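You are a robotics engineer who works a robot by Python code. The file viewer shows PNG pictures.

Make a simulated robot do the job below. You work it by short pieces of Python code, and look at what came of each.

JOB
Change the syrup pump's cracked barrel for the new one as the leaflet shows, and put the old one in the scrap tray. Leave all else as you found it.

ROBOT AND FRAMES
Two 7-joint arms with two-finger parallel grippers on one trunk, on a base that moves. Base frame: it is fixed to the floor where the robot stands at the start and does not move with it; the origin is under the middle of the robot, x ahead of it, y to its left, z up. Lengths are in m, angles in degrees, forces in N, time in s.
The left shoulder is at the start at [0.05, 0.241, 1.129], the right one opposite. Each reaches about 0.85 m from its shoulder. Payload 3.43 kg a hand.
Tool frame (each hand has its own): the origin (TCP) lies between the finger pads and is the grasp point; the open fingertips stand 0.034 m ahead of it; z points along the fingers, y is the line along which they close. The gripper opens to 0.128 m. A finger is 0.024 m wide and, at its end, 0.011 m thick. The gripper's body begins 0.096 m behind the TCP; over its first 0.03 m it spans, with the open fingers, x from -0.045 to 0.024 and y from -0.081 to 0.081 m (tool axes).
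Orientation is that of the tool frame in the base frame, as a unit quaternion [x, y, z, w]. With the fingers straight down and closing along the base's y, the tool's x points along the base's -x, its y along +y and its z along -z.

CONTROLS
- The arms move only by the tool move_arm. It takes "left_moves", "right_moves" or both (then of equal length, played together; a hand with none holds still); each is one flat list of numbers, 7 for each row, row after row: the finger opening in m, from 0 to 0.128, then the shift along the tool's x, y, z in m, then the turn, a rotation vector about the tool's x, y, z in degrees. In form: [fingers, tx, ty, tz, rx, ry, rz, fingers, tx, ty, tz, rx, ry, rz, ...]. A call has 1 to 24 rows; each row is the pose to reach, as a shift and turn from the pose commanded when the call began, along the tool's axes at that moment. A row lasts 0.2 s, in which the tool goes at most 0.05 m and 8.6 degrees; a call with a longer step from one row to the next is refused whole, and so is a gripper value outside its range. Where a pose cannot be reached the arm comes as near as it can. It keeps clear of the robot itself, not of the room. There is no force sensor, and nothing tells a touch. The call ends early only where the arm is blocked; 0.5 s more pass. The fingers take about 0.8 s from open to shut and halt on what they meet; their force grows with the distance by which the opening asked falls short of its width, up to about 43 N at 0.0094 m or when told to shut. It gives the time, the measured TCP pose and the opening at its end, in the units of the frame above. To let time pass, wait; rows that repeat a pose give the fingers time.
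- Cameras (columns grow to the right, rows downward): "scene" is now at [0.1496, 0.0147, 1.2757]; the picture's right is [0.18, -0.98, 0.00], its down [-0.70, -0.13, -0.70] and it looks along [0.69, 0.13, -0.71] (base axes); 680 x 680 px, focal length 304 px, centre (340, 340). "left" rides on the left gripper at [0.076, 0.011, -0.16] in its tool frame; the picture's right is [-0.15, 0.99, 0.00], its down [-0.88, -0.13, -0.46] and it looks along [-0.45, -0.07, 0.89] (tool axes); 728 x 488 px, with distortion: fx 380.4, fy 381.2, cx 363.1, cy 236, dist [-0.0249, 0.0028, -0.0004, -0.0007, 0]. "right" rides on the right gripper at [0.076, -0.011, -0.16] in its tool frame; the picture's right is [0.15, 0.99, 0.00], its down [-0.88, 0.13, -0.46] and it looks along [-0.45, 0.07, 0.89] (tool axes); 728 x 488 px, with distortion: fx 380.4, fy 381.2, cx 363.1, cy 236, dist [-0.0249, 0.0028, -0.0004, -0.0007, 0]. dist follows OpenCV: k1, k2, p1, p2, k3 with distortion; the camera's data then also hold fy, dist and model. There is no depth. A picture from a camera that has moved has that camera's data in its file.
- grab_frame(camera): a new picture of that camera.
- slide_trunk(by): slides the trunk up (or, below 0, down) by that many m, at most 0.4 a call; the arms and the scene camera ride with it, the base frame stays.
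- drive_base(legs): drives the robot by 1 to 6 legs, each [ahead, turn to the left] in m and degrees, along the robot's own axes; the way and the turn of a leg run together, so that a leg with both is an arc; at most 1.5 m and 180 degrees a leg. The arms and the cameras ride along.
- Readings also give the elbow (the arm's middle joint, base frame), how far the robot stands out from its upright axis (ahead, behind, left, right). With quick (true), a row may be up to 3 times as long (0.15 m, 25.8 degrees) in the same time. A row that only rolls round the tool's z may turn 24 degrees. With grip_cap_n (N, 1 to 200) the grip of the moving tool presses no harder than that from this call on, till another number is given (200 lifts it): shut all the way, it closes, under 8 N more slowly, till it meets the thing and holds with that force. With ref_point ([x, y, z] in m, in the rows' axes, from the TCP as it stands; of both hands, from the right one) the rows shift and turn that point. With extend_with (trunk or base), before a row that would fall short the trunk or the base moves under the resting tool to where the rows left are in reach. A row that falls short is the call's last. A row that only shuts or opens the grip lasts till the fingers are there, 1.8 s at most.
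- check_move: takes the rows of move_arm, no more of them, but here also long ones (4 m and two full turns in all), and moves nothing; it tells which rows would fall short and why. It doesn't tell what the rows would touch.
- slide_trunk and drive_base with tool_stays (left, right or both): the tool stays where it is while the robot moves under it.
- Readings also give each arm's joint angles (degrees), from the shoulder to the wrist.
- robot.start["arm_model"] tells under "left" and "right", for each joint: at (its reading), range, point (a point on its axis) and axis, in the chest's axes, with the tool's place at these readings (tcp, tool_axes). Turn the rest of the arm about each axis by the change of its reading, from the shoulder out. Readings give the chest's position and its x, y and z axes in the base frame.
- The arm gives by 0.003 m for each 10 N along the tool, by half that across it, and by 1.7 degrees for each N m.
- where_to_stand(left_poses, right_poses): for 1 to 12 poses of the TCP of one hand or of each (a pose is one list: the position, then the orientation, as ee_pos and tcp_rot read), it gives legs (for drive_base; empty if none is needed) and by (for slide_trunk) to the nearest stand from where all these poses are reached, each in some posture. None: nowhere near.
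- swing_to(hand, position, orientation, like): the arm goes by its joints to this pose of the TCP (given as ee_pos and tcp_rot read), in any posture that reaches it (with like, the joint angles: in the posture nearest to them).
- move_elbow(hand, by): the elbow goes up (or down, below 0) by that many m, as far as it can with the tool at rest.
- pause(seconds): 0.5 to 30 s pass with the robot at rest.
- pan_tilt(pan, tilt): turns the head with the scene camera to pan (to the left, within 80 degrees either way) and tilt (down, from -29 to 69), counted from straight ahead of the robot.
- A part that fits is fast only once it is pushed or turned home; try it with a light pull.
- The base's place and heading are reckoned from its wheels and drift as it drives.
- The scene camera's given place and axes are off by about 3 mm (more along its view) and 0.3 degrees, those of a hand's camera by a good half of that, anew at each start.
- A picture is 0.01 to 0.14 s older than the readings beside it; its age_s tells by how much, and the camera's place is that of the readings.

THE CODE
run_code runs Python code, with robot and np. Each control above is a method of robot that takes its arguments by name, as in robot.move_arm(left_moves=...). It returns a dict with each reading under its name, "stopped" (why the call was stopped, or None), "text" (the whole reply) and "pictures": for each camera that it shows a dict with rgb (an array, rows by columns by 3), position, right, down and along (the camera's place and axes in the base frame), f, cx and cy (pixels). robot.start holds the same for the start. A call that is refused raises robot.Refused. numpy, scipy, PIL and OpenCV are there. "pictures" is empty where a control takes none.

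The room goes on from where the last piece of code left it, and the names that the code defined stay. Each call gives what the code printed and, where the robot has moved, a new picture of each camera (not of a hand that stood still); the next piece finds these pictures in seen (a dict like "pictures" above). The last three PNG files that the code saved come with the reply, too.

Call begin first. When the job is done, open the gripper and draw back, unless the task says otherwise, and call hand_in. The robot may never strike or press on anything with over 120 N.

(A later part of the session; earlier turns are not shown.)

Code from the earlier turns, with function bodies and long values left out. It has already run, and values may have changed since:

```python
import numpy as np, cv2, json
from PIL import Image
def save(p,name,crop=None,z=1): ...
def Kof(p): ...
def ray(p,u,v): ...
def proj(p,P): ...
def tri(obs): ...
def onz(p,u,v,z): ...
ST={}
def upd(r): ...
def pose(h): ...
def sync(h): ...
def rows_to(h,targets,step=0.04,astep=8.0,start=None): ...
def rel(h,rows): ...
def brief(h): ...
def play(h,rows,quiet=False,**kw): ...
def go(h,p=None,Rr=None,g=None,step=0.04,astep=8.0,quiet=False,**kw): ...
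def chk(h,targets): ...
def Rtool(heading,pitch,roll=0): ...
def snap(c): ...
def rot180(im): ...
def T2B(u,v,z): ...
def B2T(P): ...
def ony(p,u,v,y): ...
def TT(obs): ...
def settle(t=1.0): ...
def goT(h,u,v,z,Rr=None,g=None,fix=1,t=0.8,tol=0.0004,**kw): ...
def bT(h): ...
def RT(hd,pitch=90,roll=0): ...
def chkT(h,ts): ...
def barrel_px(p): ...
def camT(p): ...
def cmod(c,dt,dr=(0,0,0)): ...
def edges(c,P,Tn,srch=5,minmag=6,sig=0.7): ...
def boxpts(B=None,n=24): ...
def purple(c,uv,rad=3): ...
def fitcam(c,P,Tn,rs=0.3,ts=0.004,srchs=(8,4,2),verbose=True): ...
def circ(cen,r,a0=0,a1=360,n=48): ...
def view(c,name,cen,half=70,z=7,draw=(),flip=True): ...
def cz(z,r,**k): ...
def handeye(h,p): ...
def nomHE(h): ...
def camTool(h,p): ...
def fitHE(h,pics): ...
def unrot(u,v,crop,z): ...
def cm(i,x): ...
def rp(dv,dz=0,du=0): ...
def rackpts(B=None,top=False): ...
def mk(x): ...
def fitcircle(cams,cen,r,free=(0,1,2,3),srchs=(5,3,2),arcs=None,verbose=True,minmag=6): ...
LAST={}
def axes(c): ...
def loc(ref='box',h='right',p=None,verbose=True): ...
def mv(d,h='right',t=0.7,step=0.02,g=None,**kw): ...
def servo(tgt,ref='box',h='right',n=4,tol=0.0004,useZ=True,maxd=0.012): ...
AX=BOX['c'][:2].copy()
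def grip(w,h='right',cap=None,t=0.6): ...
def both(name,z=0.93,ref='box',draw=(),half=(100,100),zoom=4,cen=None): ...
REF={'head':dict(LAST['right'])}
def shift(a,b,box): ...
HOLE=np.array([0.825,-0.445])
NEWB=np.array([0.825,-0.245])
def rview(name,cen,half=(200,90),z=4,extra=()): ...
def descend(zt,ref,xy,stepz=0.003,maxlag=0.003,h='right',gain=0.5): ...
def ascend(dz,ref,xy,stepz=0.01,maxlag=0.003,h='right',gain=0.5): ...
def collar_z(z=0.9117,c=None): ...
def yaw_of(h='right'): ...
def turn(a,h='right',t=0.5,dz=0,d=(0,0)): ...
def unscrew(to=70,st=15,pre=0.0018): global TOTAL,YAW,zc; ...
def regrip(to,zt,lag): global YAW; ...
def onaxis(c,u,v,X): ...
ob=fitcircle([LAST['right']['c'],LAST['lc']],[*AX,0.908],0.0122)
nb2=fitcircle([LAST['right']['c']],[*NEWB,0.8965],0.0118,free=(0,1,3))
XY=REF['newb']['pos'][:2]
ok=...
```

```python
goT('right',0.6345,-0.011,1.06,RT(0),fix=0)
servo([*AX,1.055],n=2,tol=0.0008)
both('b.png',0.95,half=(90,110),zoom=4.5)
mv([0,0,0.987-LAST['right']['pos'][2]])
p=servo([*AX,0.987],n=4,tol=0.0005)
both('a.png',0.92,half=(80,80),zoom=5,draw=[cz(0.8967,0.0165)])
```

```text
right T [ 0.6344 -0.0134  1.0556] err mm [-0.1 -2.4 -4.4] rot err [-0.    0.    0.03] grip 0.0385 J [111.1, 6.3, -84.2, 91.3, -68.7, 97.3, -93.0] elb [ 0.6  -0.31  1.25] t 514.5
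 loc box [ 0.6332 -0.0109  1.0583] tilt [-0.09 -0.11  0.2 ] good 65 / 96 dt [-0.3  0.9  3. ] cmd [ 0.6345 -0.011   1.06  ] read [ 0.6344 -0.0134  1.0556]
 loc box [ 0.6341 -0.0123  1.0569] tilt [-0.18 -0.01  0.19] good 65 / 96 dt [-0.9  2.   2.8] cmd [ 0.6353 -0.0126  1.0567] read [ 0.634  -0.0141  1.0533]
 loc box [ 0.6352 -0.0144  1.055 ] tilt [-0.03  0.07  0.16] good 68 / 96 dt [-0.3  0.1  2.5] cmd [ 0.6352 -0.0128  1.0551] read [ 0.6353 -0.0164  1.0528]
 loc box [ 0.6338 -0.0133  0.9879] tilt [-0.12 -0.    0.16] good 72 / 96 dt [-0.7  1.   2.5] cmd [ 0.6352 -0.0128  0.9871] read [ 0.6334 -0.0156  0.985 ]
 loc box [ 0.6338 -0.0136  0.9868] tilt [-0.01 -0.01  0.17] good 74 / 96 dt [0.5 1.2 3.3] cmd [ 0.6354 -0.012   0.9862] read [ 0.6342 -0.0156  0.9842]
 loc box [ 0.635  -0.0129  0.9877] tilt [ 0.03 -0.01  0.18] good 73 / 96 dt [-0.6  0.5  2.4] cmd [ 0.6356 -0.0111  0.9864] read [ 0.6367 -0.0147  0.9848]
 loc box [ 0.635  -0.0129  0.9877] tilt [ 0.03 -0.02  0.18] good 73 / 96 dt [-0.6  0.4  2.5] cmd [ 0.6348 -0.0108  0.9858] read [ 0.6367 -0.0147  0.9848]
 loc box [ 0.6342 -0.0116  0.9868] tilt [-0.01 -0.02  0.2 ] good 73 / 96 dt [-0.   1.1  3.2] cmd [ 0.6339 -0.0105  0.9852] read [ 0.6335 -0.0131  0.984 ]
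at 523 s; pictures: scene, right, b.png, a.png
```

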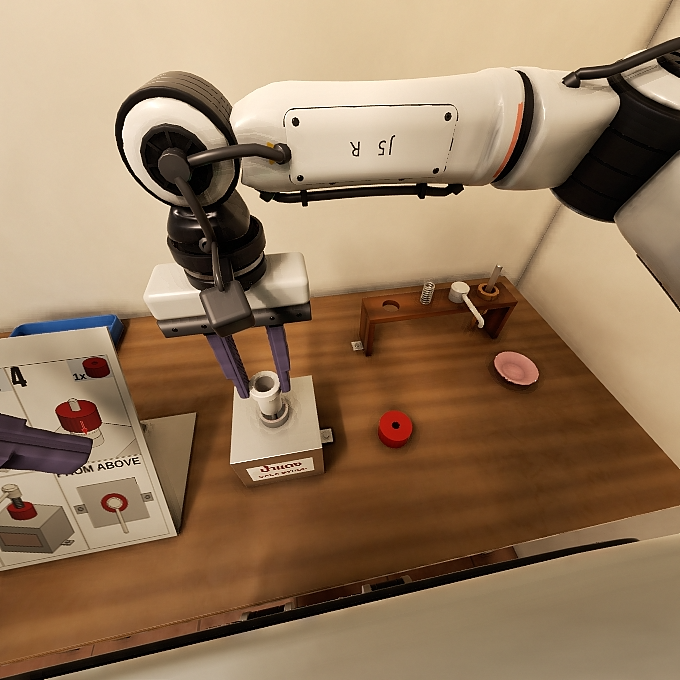

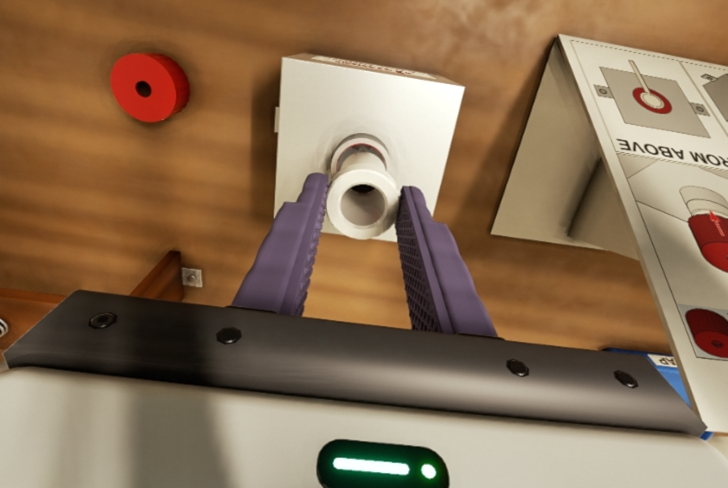

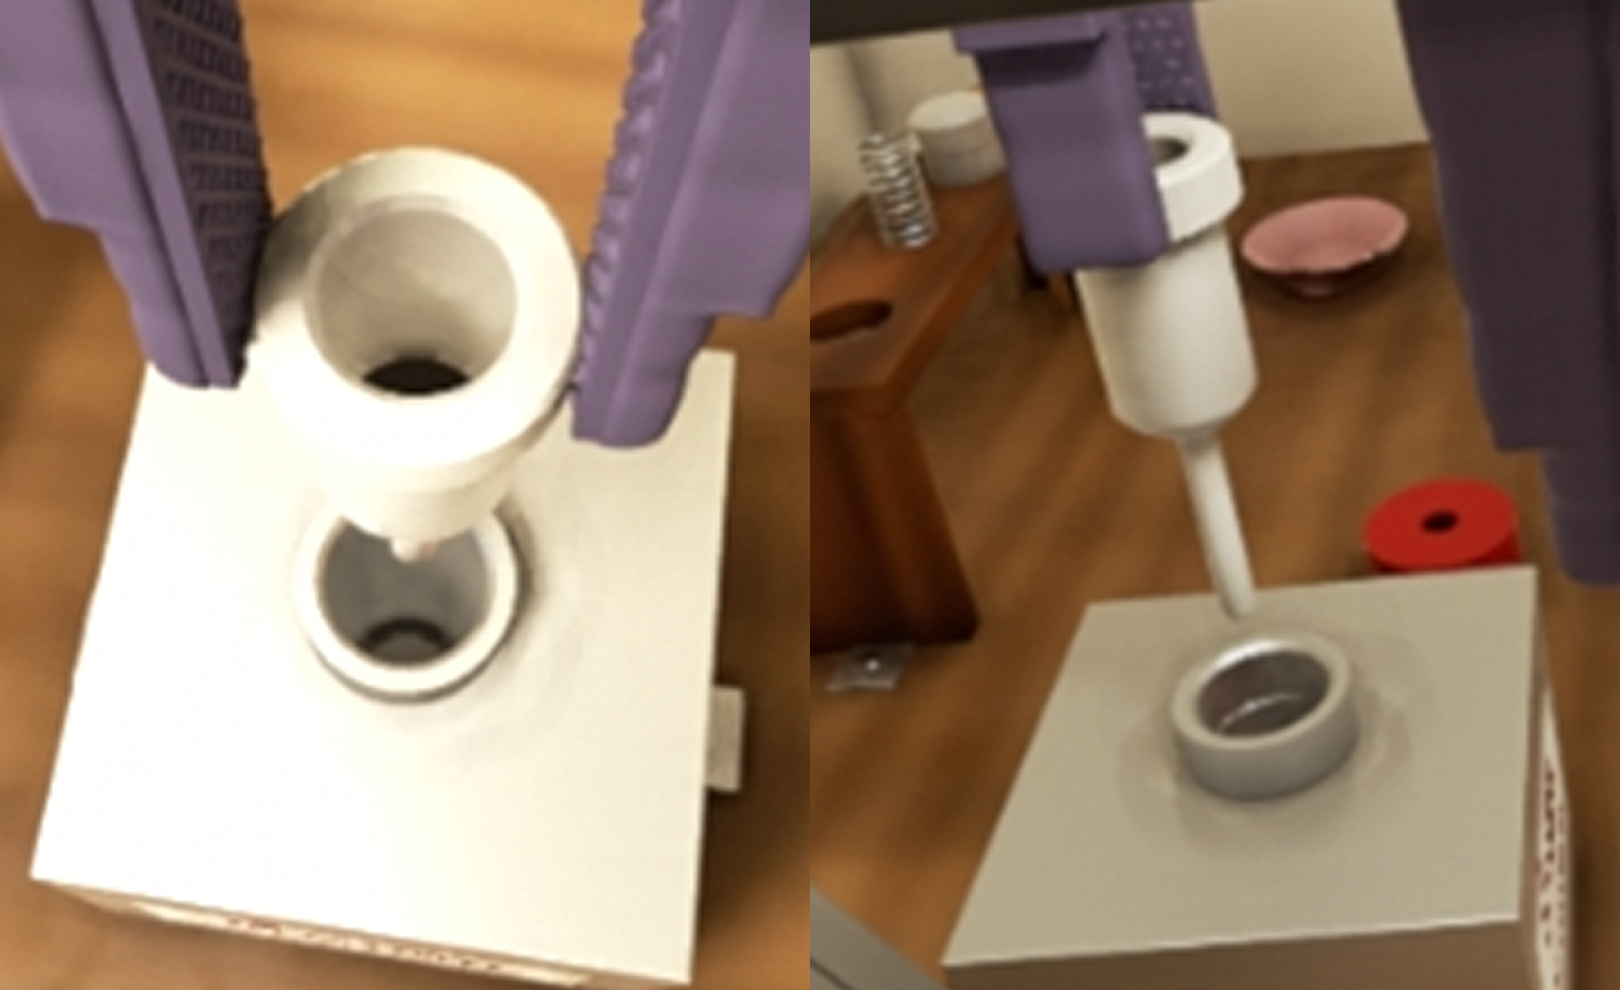

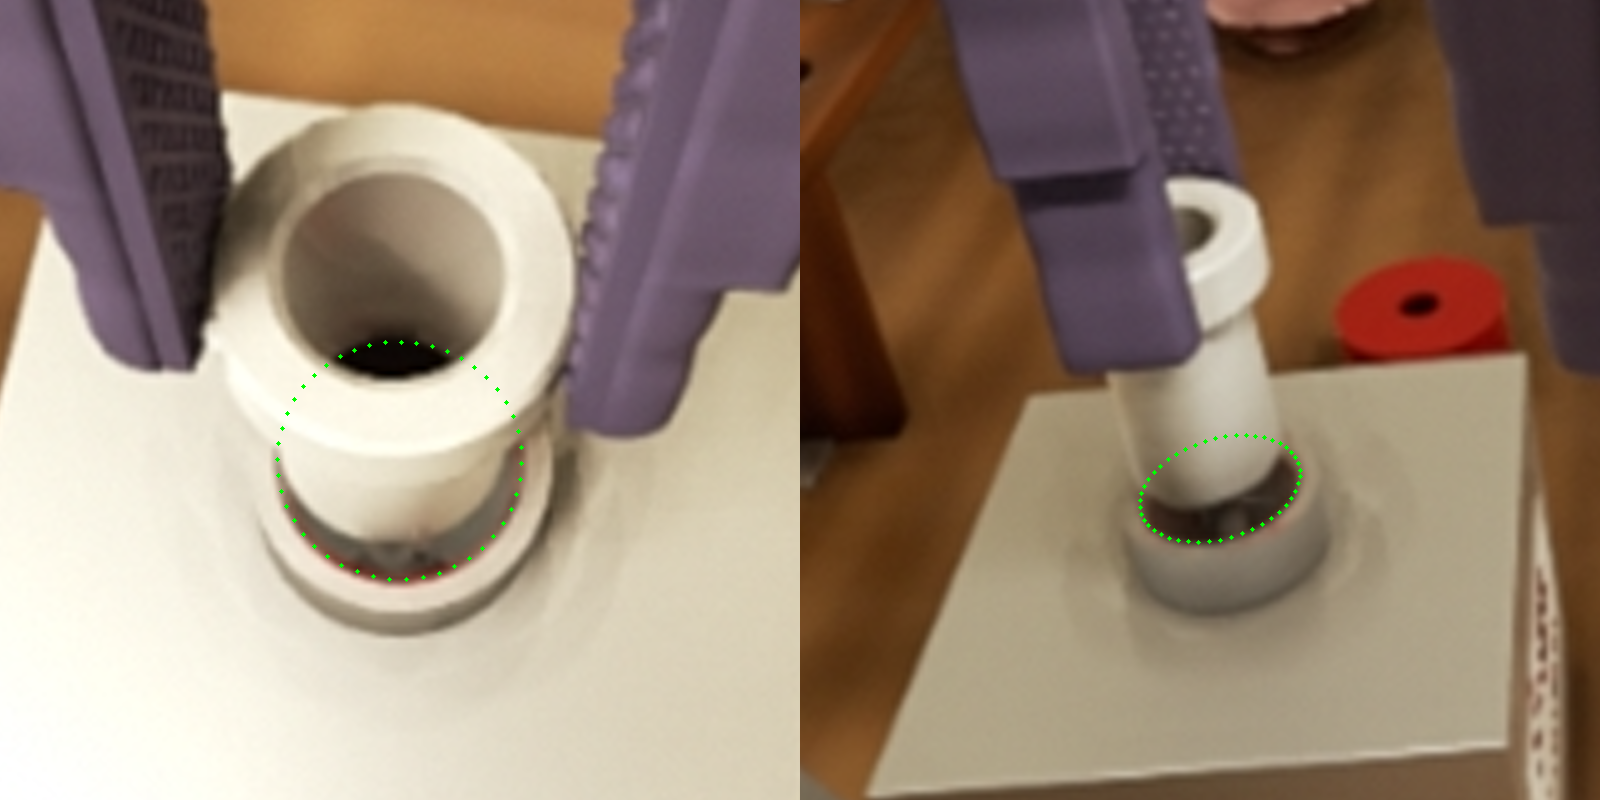

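```python
XY=AX+[-0.0003,0]
ok=descend(0.972,'box',XY,stepz=0.003,maxlag=0.0028,gain=0.4)
if ok: ok=descend(0.940,'box',XY,stepz=0.008,maxlag=0.0028,gain=0.4)
if ok: ok=descend(0.9325,'box',XY,stepz=0.002,maxlag=0.0028,gain=0.3)
print(shift(REF['newb']['c']['rgb'],LAST['right']['c']['rgb'],(333,170,394,232)),ST['right_grip_width'])
both('a.png',0.91,half=(80,80),zoom=5)
```

```text
loc box [ 0.6331 -0.0125  0.9837] tilt [ 0.02 -0.02  0.19] good 76 / 96 dt [-1.8  0.7  3.4] cmd [ 0.6338 -0.0108  0.9822] read [ 0.6338 -0.0145  0.9803]
   lag mm -0.0
 loc box [ 0.633  -0.0124  0.9798] tilt [-0.06 -0.05  0.17] good 74 / 96 dt [-0.1  0.7  2.4] cmd [ 0.634  -0.0108  0.9792] read [ 0.6335 -0.0139  0.9778]
   lag mm -1.0
 loc box [ 0.6341 -0.0126  0.9774] tilt [-0.01 -0.07  0.2 ] good 73 / 96 dt [-1.1  0.5  2.7] cmd [ 0.6343 -0.0109  0.9762] read [ 0.6347 -0.0138  0.9738]
   lag mm -0.4
 loc box [ 0.6335 -0.0118  0.9753] tilt [-0.03  0.    0.19] good 73 / 96 dt [-0.3  0.6  2. ] cmd [ 0.6341 -0.0108  0.9732] read [ 0.6341 -0.0132  0.9726]
   lag mm 0.6
 loc box [ 0.6336 -0.0119  0.972 ] tilt [-0.14 -0.03  0.17] good 75 / 96 dt [-2.   1.6  1.2] cmd [ 0.6342 -0.0111  0.9705] read [ 0.6342 -0.0143  0.9689]
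   lag mm 0.0
 loc box [ 0.6331 -0.0133  0.9637] tilt [ 0.04 -0.07  0.18] good 72 / 96 dt [-0.9  1.5  3.3] cmd [ 0.6342 -0.0114  0.9625] read [ 0.6329 -0.0153  0.9613]
   lag mm -0.3
 loc box [ 0.6334 -0.0122  0.9552] tilt [-0.08 -0.05  0.18] good 74 / 96 dt [-2.4  1.6  2.6] cmd [ 0.6345 -0.0111  0.9545] read [ 0.6329 -0.0128  0.9519]
   lag mm -0.9
 loc box [ 0.6334 -0.0132  0.948 ] tilt [-0.07 -0.15  0.15] good 71 / 96 dt [-1.2  0.7  2.3] cmd [ 0.6346 -0.0112  0.9465] read [ 0.634  -0.0155  0.9444]
   lag mm -0.1
 loc box [ 0.6336 -0.0133  0.939 ] tilt [0.02 0.02 0.16] good 74 / 96 dt [-0.8  0.3  3.2] cmd [ 0.6347 -0.0109  0.9385] read [ 0.6345 -0.0151  0.935 ]
   lag mm -1.0
 loc box [ 0.6337 -0.0122  0.9388] tilt [-0.07 -0.02  0.17] good 75 / 96 dt [-0.5  1.6  2.7] cmd [ 0.6347 -0.0106  0.9385] read [ 0.634  -0.0143  0.9347]
   lag mm -1.2
 loc box [ 0.6337 -0.0122  0.9372] tilt [ 0.02 -0.09  0.16] good 75 / 96 dt [-0.2  1.4  1.8] cmd [ 0.6347 -0.0107  0.9365] read [ 0.6336 -0.0134  0.9345]
   lag mm 0.4
 loc box [ 0.6342 -0.0125  0.9357] tilt [0.01 0.04 0.2 ] good 74 / 96 dt [-2.   0.8  2.7] cmd [ 0.6347 -0.0108  0.9345] read [ 0.6343 -0.0162  0.9323]
   lag mm 0.9
 loc box [ 0.6341 -0.0125  0.9342] tilt [-0.06 -0.02  0.17] good 75 / 96 dt [-0.6  0.8  2.9] cmd [ 0.6346 -0.0108  0.9325] read [ 0.6341 -0.0136  0.9306]
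   lag mm 1.4
 loc box [ 0.6341 -0.0125  0.9343] tilt [-0.06 -0.02  0.18] good 75 / 96 dt [-0.6  0.8  2.9] cmd [ 0.6345 -0.0108  0.9321] read [ 0.6341 -0.0136  0.9306]
   lag mm 1.8
(array([-0.17,  0.  ]), 0.94) 0.0385
at 541 s; pictures: scene, right, a.png
```

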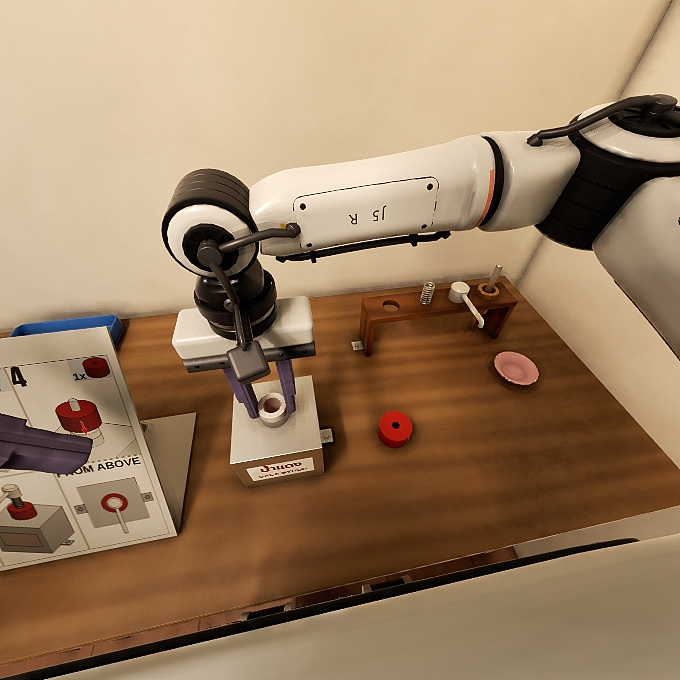

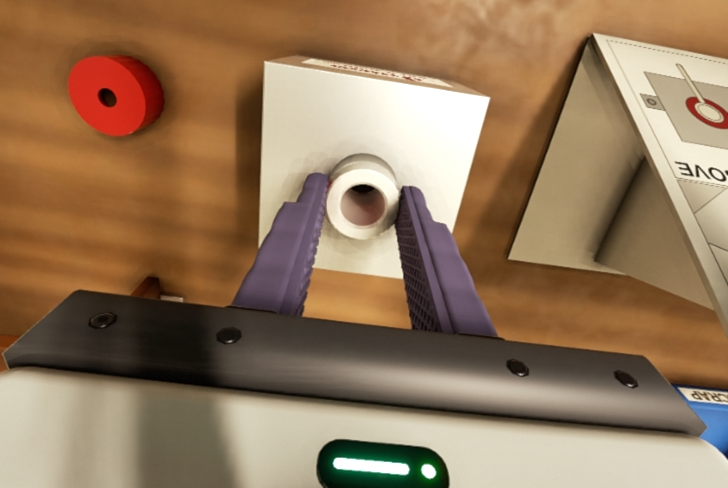

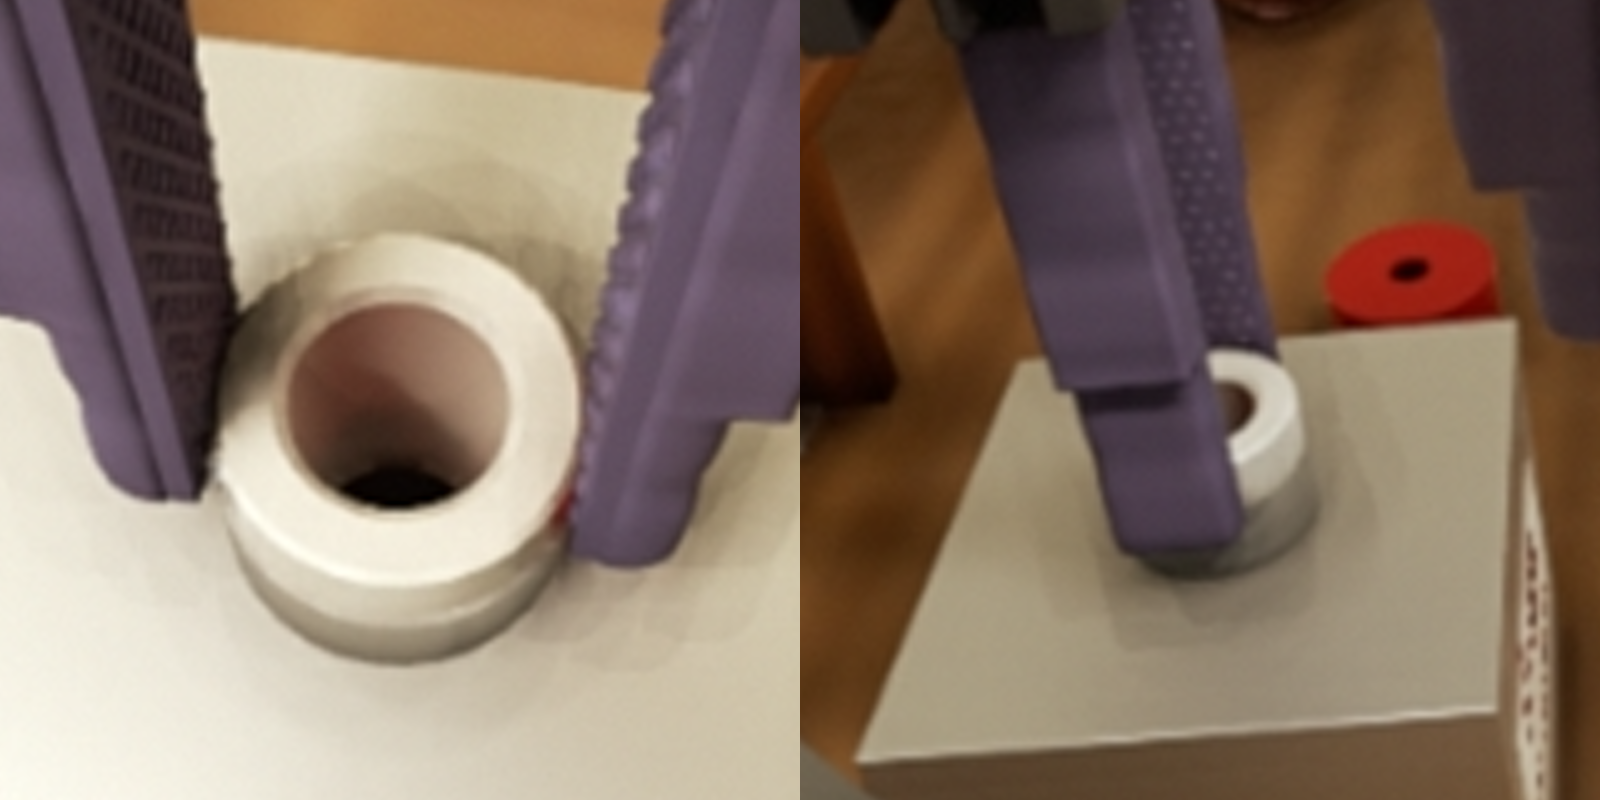

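```python
mv([0,0,-0.001]);loc()
mv([0,0,0.0026]);grip(0.054);loc()
mv([0,0,0.07]);loc()
both('a.png',0.91,half=(60,60),zoom=7,draw=[cz(0.9082,0.02),cz(0.9082,0.0122)])
NB=fitcircle([LAST['right']['c'],LAST['lc']],[*AX,0.908],0.0120);print('old was',ob)
REF['newb_in']=dict(LAST['right']);REF['newb_in_l']=LAST['lc']
goT('right',0.73,-0.36,1.04,RT(-5),fix=0,t=0.5,g=0.034)
goT('right',0.8255,-0.442,1.025,fix=0)
servo([*HOLE,1.02],'rack',n=1,tol=0.001)
c=LAST['right']['c']
ob2=fitcircle([c],[*HOLE,0.8965],0.0124,free=(0,1))
rod=fitcircle([c],[*HOLE,0.952],0.006,free=(0,1))
rview('b.png',[*HOLE,0.92],(70,70),7,[circ(ob2[:3],ob2[3])[0],circ(rod[:3],rod[3],n=20)[0]])
```

```text
loc box [ 0.6336 -0.0124  0.9342] tilt [-0.03 -0.05  0.12] good 75 / 96 dt [-1.1  1.6  2.8] cmd [ 0.6345 -0.0108  0.9311] read [ 0.635  -0.0143  0.9319]
 grip 0.0537
 loc box [ 0.6331 -0.0124  0.9352] tilt [-0.08 -0.06  0.14] good 72 / 96 dt [-1.1  0.8  2.5] cmd [ 0.6345 -0.0108  0.9337] read [ 0.6334 -0.0143  0.9328]
 loc box [ 0.6332 -0.0131  1.005 ] tilt [-0.05 -0.06  0.17] good 76 / 96 dt [-1.3  1.3  2.2] cmd [ 0.6345 -0.0108  1.0037] read [ 0.6333 -0.0141  1.0014]
circle [ 0.6335 -0.0122  0.9067  0.0117] med 0.15 n 96
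old was [ 0.63361567 -0.01262864  0.90818994  0.01242814]
right T [ 0.7275 -0.3602  1.0365] err mm [-2.5 -0.2 -3.5] rot err [0.32 0.16 0.28] grip 0.0338 J [107.6, 54.8, -89.0, 94.1, -78.2, 104.4, -134.6] elb [ 0.49 -0.53  1.19] t 549.6
right T [ 0.825  -0.4484  1.0232] err mm [-0.5 -6.4 -1.8] rot err [0.32 0.16 0.28] grip 0.0338 J [105.3, 44.6, -93.0, 58.0, -84.5, 102.3, -161.9] elb [ 0.54 -0.5   1.19] t 551.7
 loc rack [ 0.8258 -0.4486  1.0236] tilt [0.3  0.04 0.32] good 127 / 160 dt [-0.1 -1.1 -0.1] cmd [ 0.8255 -0.442   1.025 ] read [ 0.825  -0.4484  1.0232]
 loc rack [ 0.8252 -0.4439  1.0202] tilt [ 0.23  0.05 -0.13] good 129 / 160 dt [-0.3 -0.6 -1.2] cmd [ 0.8247 -0.4384  1.0214] read [ 0.825  -0.443   1.0199]
circle [ 0.8244 -0.4445  0.8965  0.0124] med 0.39 n 45
circle [ 0.8256 -0.445   0.952   0.006 ] med 0.12 n 48
at 553 s; pictures: scene, right, a.png, b.png
```

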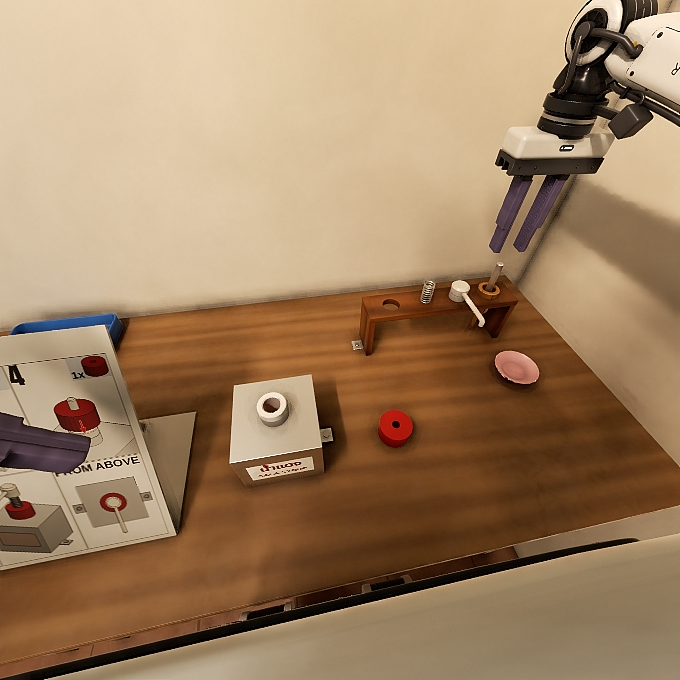

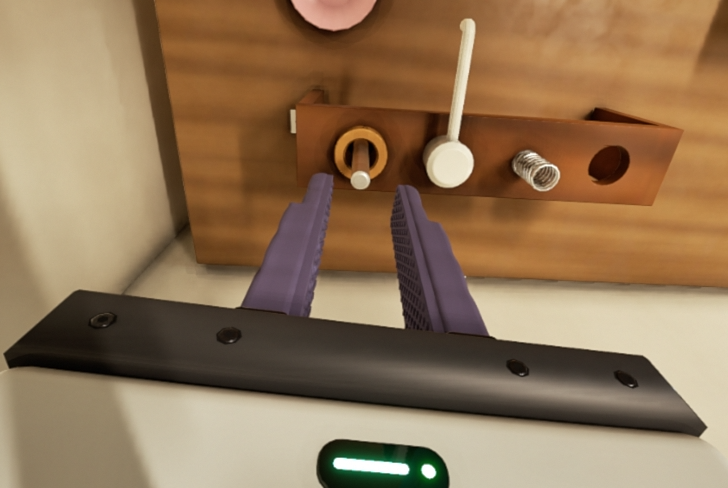

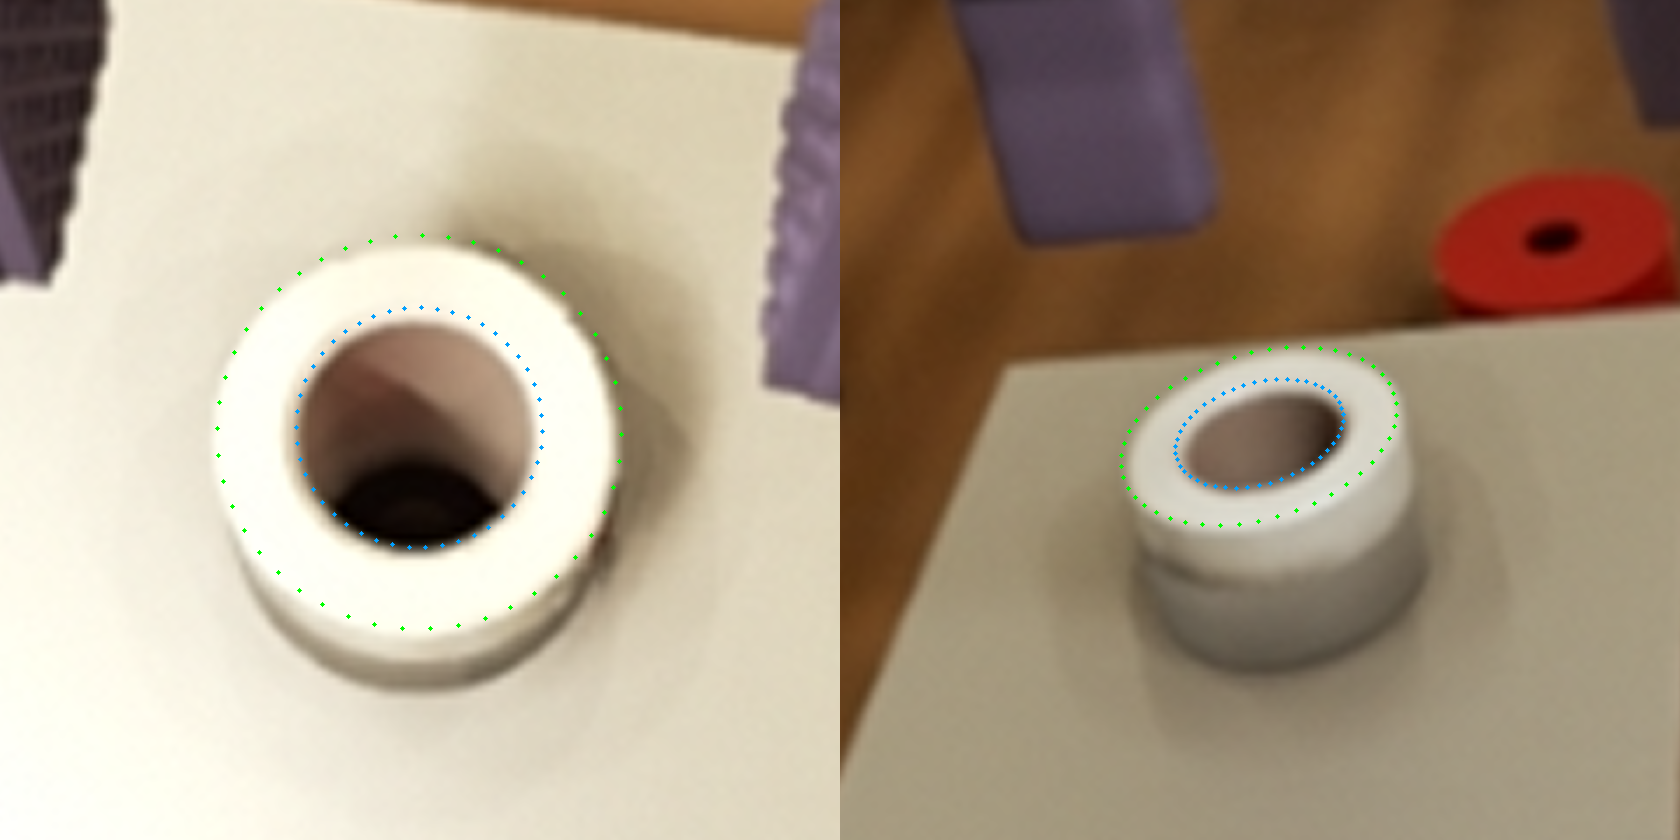

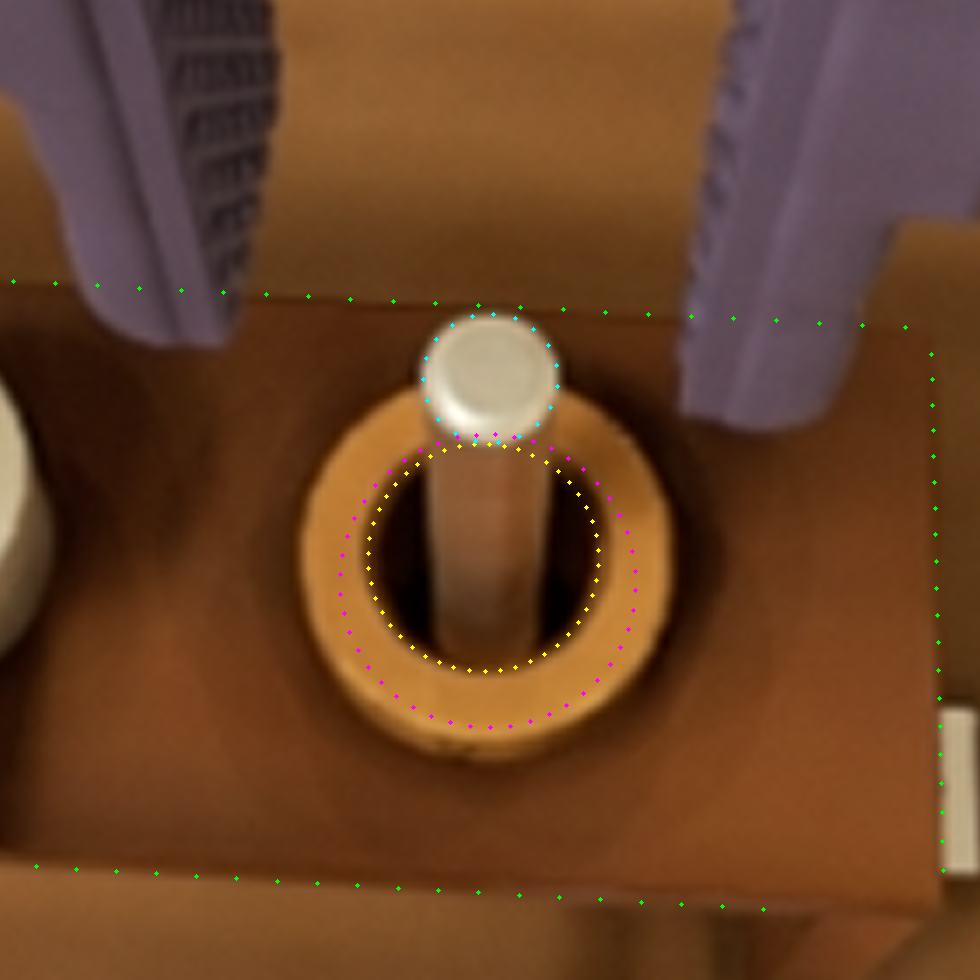

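```python
XY=np.array([0.8252,-0.4448])
mv([0,-0.0005,0.950-LAST['right']['pos'][2]])
servo([*XY,0.949],'rack',n=4,tol=0.0004)
pre=dict(LAST['right'])
grip(0.0,cap=25,t=0.8);loc('rack');REF['pist']=dict(LAST['right'])
ims=[view(pre['c'],None,(364,200),(55,60),5),view(LAST['right']['c'],None,(364,200),(55,60),5)]
ok=ascend(0.009,'rack',XY,stepz=0.003,maxlag=0.004)
print(fitcircle([LAST['right']['c']],[*ob2[:2],0.8965],0.02,free=(0,1,2)))
ims.append(view(LAST['right']['c'],None,(364,200),(55,60),5,[circ([*ob2[:2],0.8965],0.02)[0]]))
Image.fromarray(np.hstack(ims)).save('a.png')
ps=snap('scene');save(ps,'b.png',(440,220,540,320),8)
```

```text
loc rack [ 0.8239 -0.4431  0.9474] tilt [ 0.26  0.12 -0.1 ] good 103 / 160 dt [ 1.5 -2.1  0.7] cmd [ 0.8247 -0.4389  0.9512] read [ 0.8233 -0.4415  0.9483]
 loc rack [ 0.825  -0.4447  0.9492] tilt [ 0.15  0.06 -0.1 ] good 109 / 160 dt [ 0.5 -1.3  1. ] cmd [ 0.826  -0.4406  0.9528] read [ 0.8244 -0.4437  0.9492]
 grip 0.011
 loc rack [ 0.825  -0.4451  0.9491] tilt [ 0.04  0.06 -0.13] good 108 / 160 dt [ 0.4 -1.5  0.9] cmd [ 0.826  -0.4406  0.9528] read [ 0.8244 -0.4438  0.9492]
 loc rack [ 0.8259 -0.4444  0.9524] tilt [ 0.04  0.06 -0.18] good 112 / 160 dt [ 1.  -1.1  0.5] cmd [ 0.8261 -0.4404  0.9558] read [ 0.8256 -0.4433  0.9522]
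   lag mm -0.3
 loc rack [ 0.8253 -0.4442  0.9559] tilt [ 0.05  0.07 -0.14] good 113 / 160 dt [ 0.5 -0.1  0.6] cmd [ 0.8257 -0.4406  0.9588] read [ 0.8239 -0.4446  0.9555]
   lag mm -0.8
 loc rack [ 0.8242 -0.4442  0.9599] tilt [ 0.08  0.05 -0.16] good 110 / 160 dt [0.6 0.3 1. ] cmd [ 0.8257 -0.4409  0.9618] read [ 0.8227 -0.4428  0.9593]
   lag mm -1.7
circle [ 0.8245 -0.4439  0.8977  0.02  ] med 0.13 n 28
[ 0.82445237 -0.44386963  0.89770114  0.02      ]
at 562 s; pictures: scene, right, a.png, b.png
```

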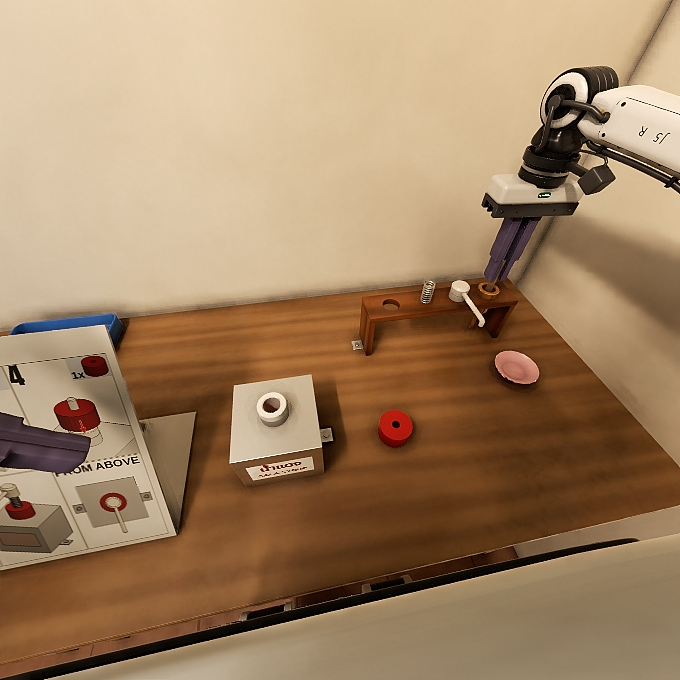

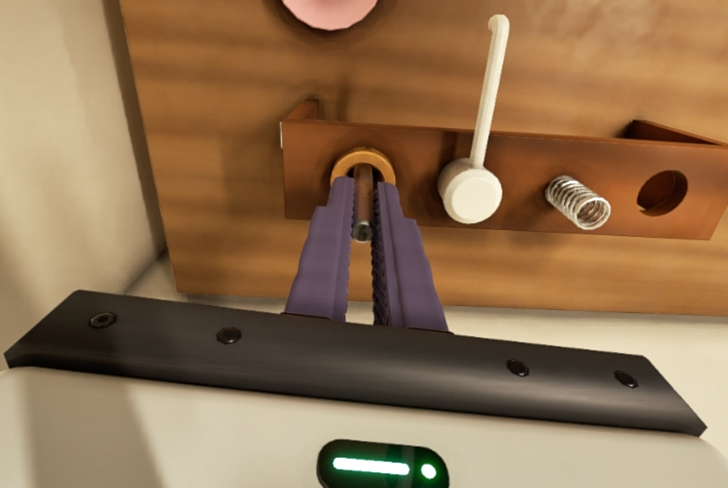

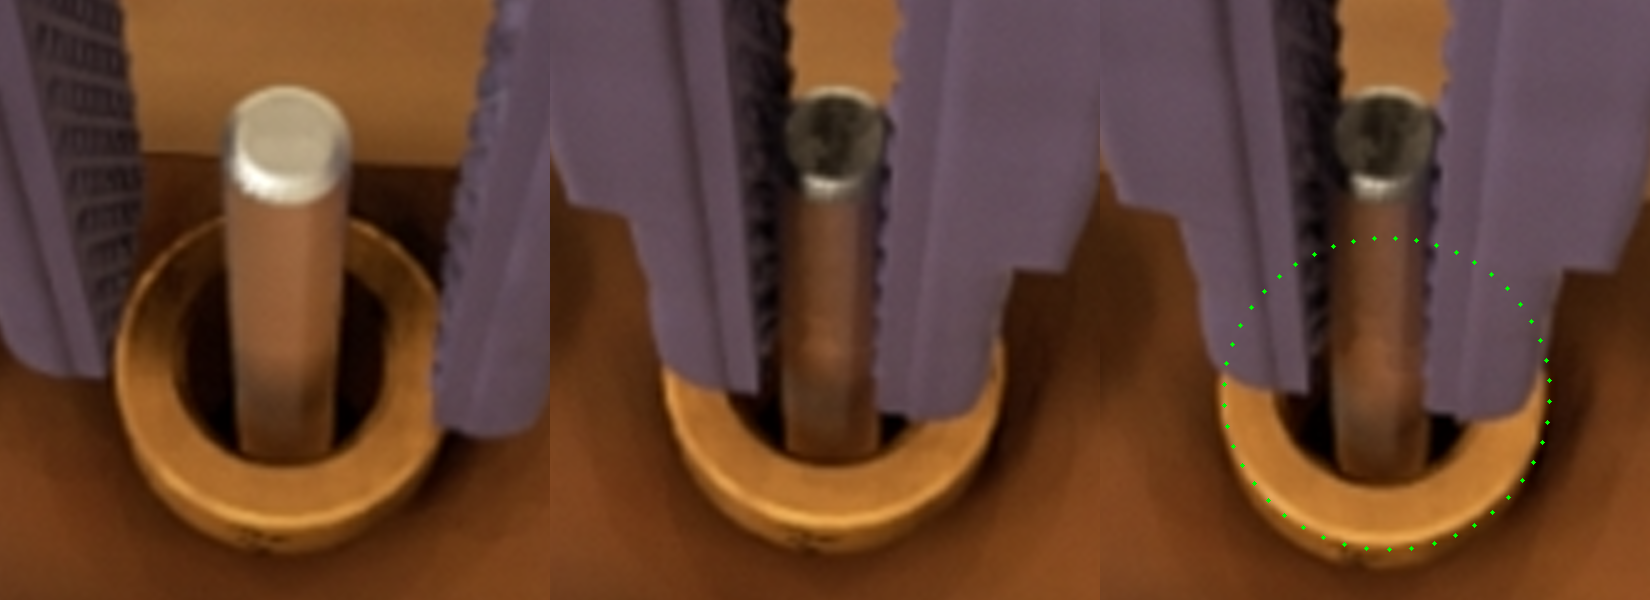

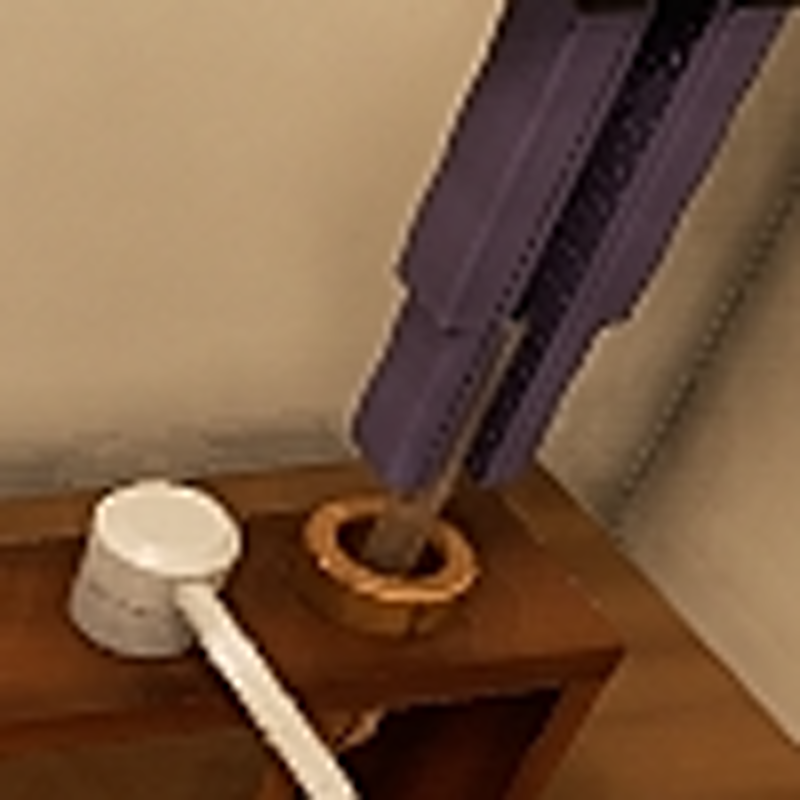

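```python
ims=[]
for k in range(4):
    ok=ascend(0.015,'rack',XY,stepz=0.0075,maxlag=0.004,gain=0.4)
    x=fitcircle([LAST['right']['c']],[*ob2[:2],0.8965],0.02,free=(0,1,2))
    ims.append(view(LAST['right']['c'],None,(364,185),(40,65),5,[circ([*ob2[:2],0.8965],0.02)[0]]))
    if not ok or abs(x[2]-0.897)>0.005: break
Image.fromarray(np.hstack(ims)).save('a.png')
ps=snap('scene');save(ps,'b.png',(440,220,560,320),8)
```

```text
loc rack [ 0.8246 -0.4444  0.9677] tilt [ 0.1   0.08 -0.12] good 117 / 160 dt [-0.6 -0.4 -0. ] cmd [ 0.8261 -0.4412  0.9693] read [ 0.8238 -0.4441  0.9672]
   lag mm -0.4
 loc rack [ 0.8253 -0.4456  0.9755] tilt [ 0.11  0.06 -0.13] good 123 / 160 dt [ 0.  -0.9 -0.3] cmd [ 0.8264 -0.4414  0.9768] read [ 0.8245 -0.4462  0.9747]
   lag mm -0.6
circle [ 0.8249 -0.4448  0.8962  0.02  ] med 0.12 n 29
 loc rack [ 0.8254 -0.4461  0.9825] tilt [ 0.17  0.1  -0.11] good 132 / 160 dt [ 0.7 -1.8 -0.3] cmd [ 0.8263 -0.441   0.9843] read [ 0.8245 -0.4451  0.983 ]
   lag mm 0.5
 loc rack [ 0.8255 -0.4458  0.9899] tilt [ 0.11  0.08 -0.13] good 131 / 160 dt [ 0.2 -0.8 -1.6] cmd [ 0.8262 -0.4405  0.9918] read [ 0.8252 -0.4456  0.9898]
   lag mm 0.6
circle [ 0.825  -0.445   0.8962  0.02  ] med 0.09 n 31
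 loc rack [ 0.8261 -0.445   0.9968] tilt [ 0.1   0.01 -0.15] good 135 / 160 dt [-0.2 -0.8 -1.2] cmd [ 0.8261 -0.4401  0.9993] read [ 0.8254 -0.4454  0.9965]
   lag mm 0.6
 loc rack [ 0.8255 -0.4452  1.0036] tilt [ 0.17  0.1  -0.17] good 128 / 160 dt [ 0.2 -1.  -0.2] cmd [ 0.8258 -0.4401  1.0068] read [ 0.8247 -0.4446  1.0031]
   lag mm 1.3
circle [ 0.8253 -0.4448  0.8982  0.02  ] med 0.1 n 36
 loc rack [ 0.8255 -0.4455  1.0116] tilt [ 0.14  0.12 -0.14] good 131 / 160 dt [-0.7 -0.6 -0.9] cmd [ 0.8256 -0.4399  1.0143] read [ 0.8243 -0.4449  1.0123]
   lag mm -0.5
 loc rack [ 0.8248 -0.4446  1.0194] tilt [ 0.19  0.08 -0.13] good 133 / 160 dt [-0.5 -1.2 -0.3] cmd [ 0.8255 -0.4396  1.0218] read [ 0.8245 -0.4431  1.0195]
   lag mm -0.8
circle [ 0.8255 -0.4449  0.8975  0.02  ] med 0.12 n 39
at 573 s; pictures: scene, right, a.png, b.png
```

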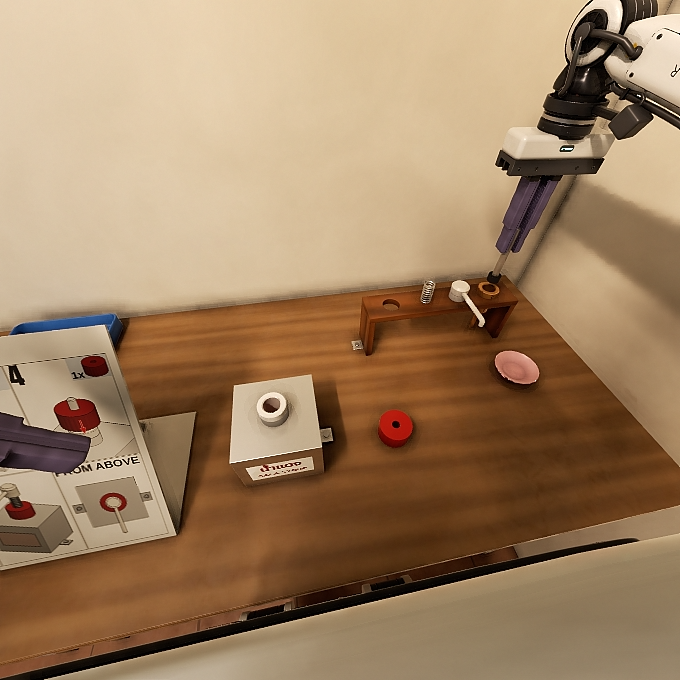

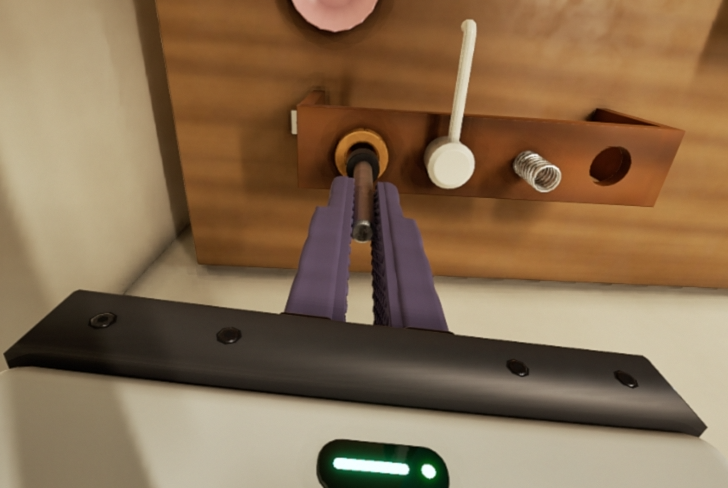

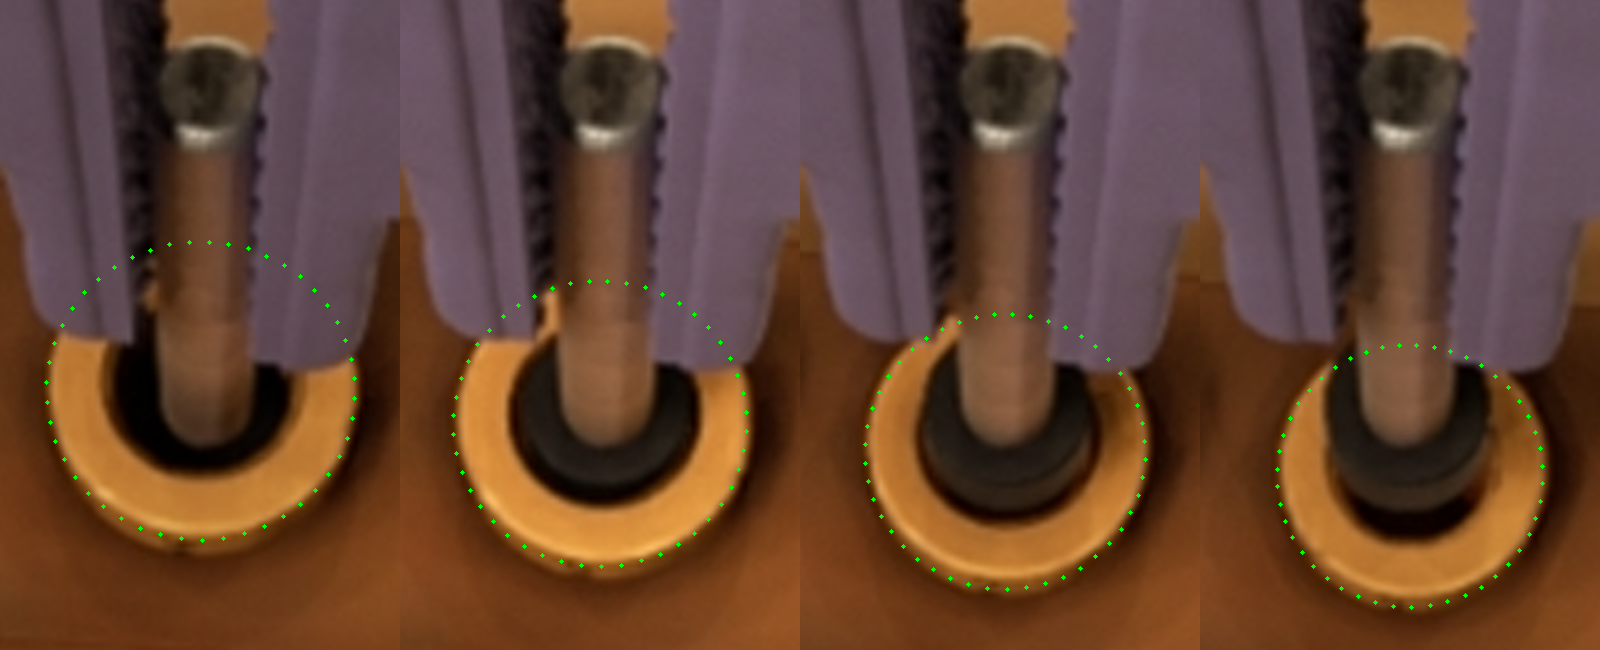

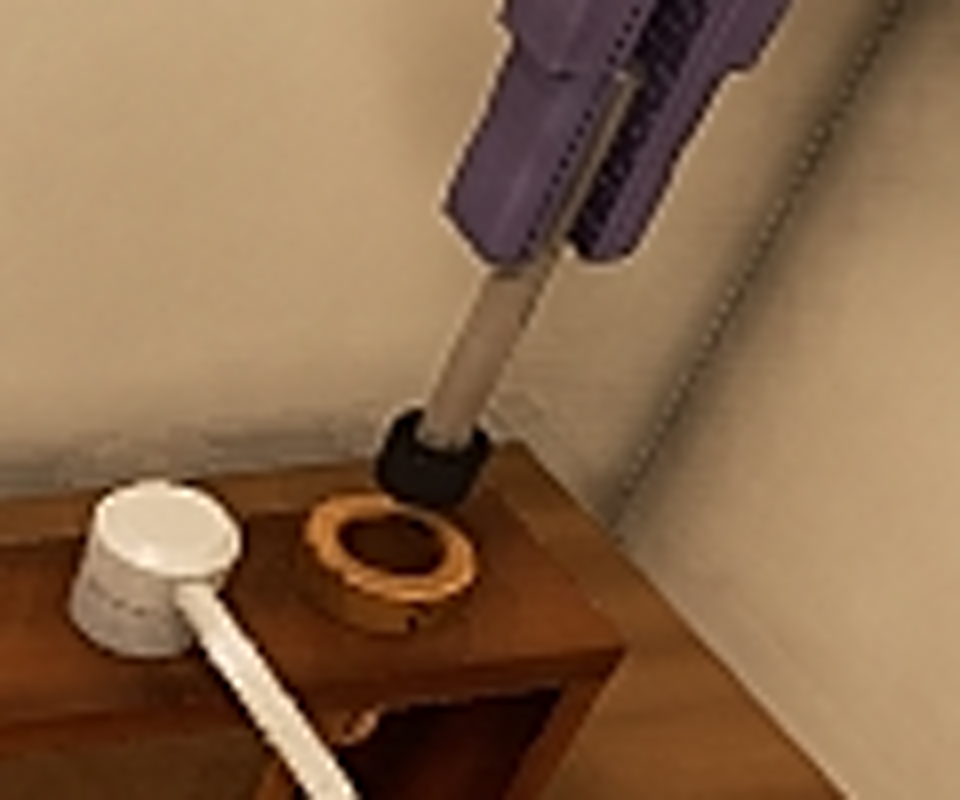

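```python
REF['pist_free']=dict(LAST['right'])
mv([0,0,0.04],t=0)
goT('right',0.72,-0.38,1.06,RT(-5),fix=0,t=0.5)
goT('right',0.634,-0.011,1.05,RT(0),fix=0)
XY=NB[:2].copy()
servo([*XY,1.045],n=1,tol=0.001)
mv([0,0,1.020-LAST['right']['pos'][2]])
p=servo([*XY,1.020],n=3,tol=0.0005)
zf=p[2]-0.1026
both('a.png',0.915,half=(55,55),zoom=7.5,draw=[circ([*XY,0.9067],0.0117)[0],circ([*p[:2],zf],0.0105)[0],circ([*p[:2],zf+0.012],0.0105)[0]])
both('b.png',0.915,half=(55,55),zoom=7.5)
```

```text
right T [ 0.7199 -0.3856  1.0575] err mm [-0.1 -5.6 -2.5] rot err [-0.02  0.11 -0.42] grip 0.011 J [110.4, 57.2, -88.6, 92.8, -77.5, 107.8, -137.4] elb [ 0.48 -0.54  1.2 ] t 575.2
right T [ 0.6333 -0.0134  1.0517] err mm [-0.7 -2.4  1.7] rot err [-0.11 -0.02 -0.2 ] grip 0.011 J [112.3, 6.7, -86.7, 92.0, -67.5, 94.8, -93.3] elb [ 0.59 -0.31  1.25] t 578.4
 loc box [ 0.6331 -0.0117  1.0535] tilt [ 0.06 -0.03 -0.04] good 78 / 96 dt [-1.3  0.9  2.2] cmd [ 0.634 -0.011  1.05 ] read [ 0.6333 -0.0134  1.0517]
 loc box [ 0.6342 -0.0128  1.0453] tilt [-0.02  0.06 -0.04] good 81 / 96 dt [-0.5  1.5  2.8] cmd [ 0.6344 -0.0115  1.0415] read [ 0.6328 -0.0149  1.0417]
 loc box [ 0.6336 -0.0131  1.0189] tilt [ 0.03  0.19 -0.04] good 79 / 96 dt [-0.3  0.1  2.2] cmd [ 0.6344 -0.0115  1.0163] read [ 0.6329 -0.0141  1.0165]
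 loc box [ 0.6334 -0.0133  1.0198] tilt [ 0.11  0.11 -0.03] good 77 / 96 dt [-0.6  0.4  2.7] cmd [ 0.6343 -0.0106  1.0174] read [ 0.6338 -0.0148  1.0162]
 loc box [ 0.6334 -0.0115  1.0197] tilt [ 0.02 -0.   -0.04] good 77 / 96 dt [-1.6  0.5  1.8] cmd [ 0.6343 -0.0098  1.0175] read [ 0.6328 -0.0127  1.0169]
 loc box [ 0.6334 -0.0115  1.0197] tilt [ 0.02  0.   -0.04] good 78 / 96 dt [-1.6  0.6  1.9] cmd [ 0.6344 -0.0103  1.0178] read [ 0.6329 -0.0127  1.017 ]
at 585 s; pictures: scene, right, a.png, b.png
```

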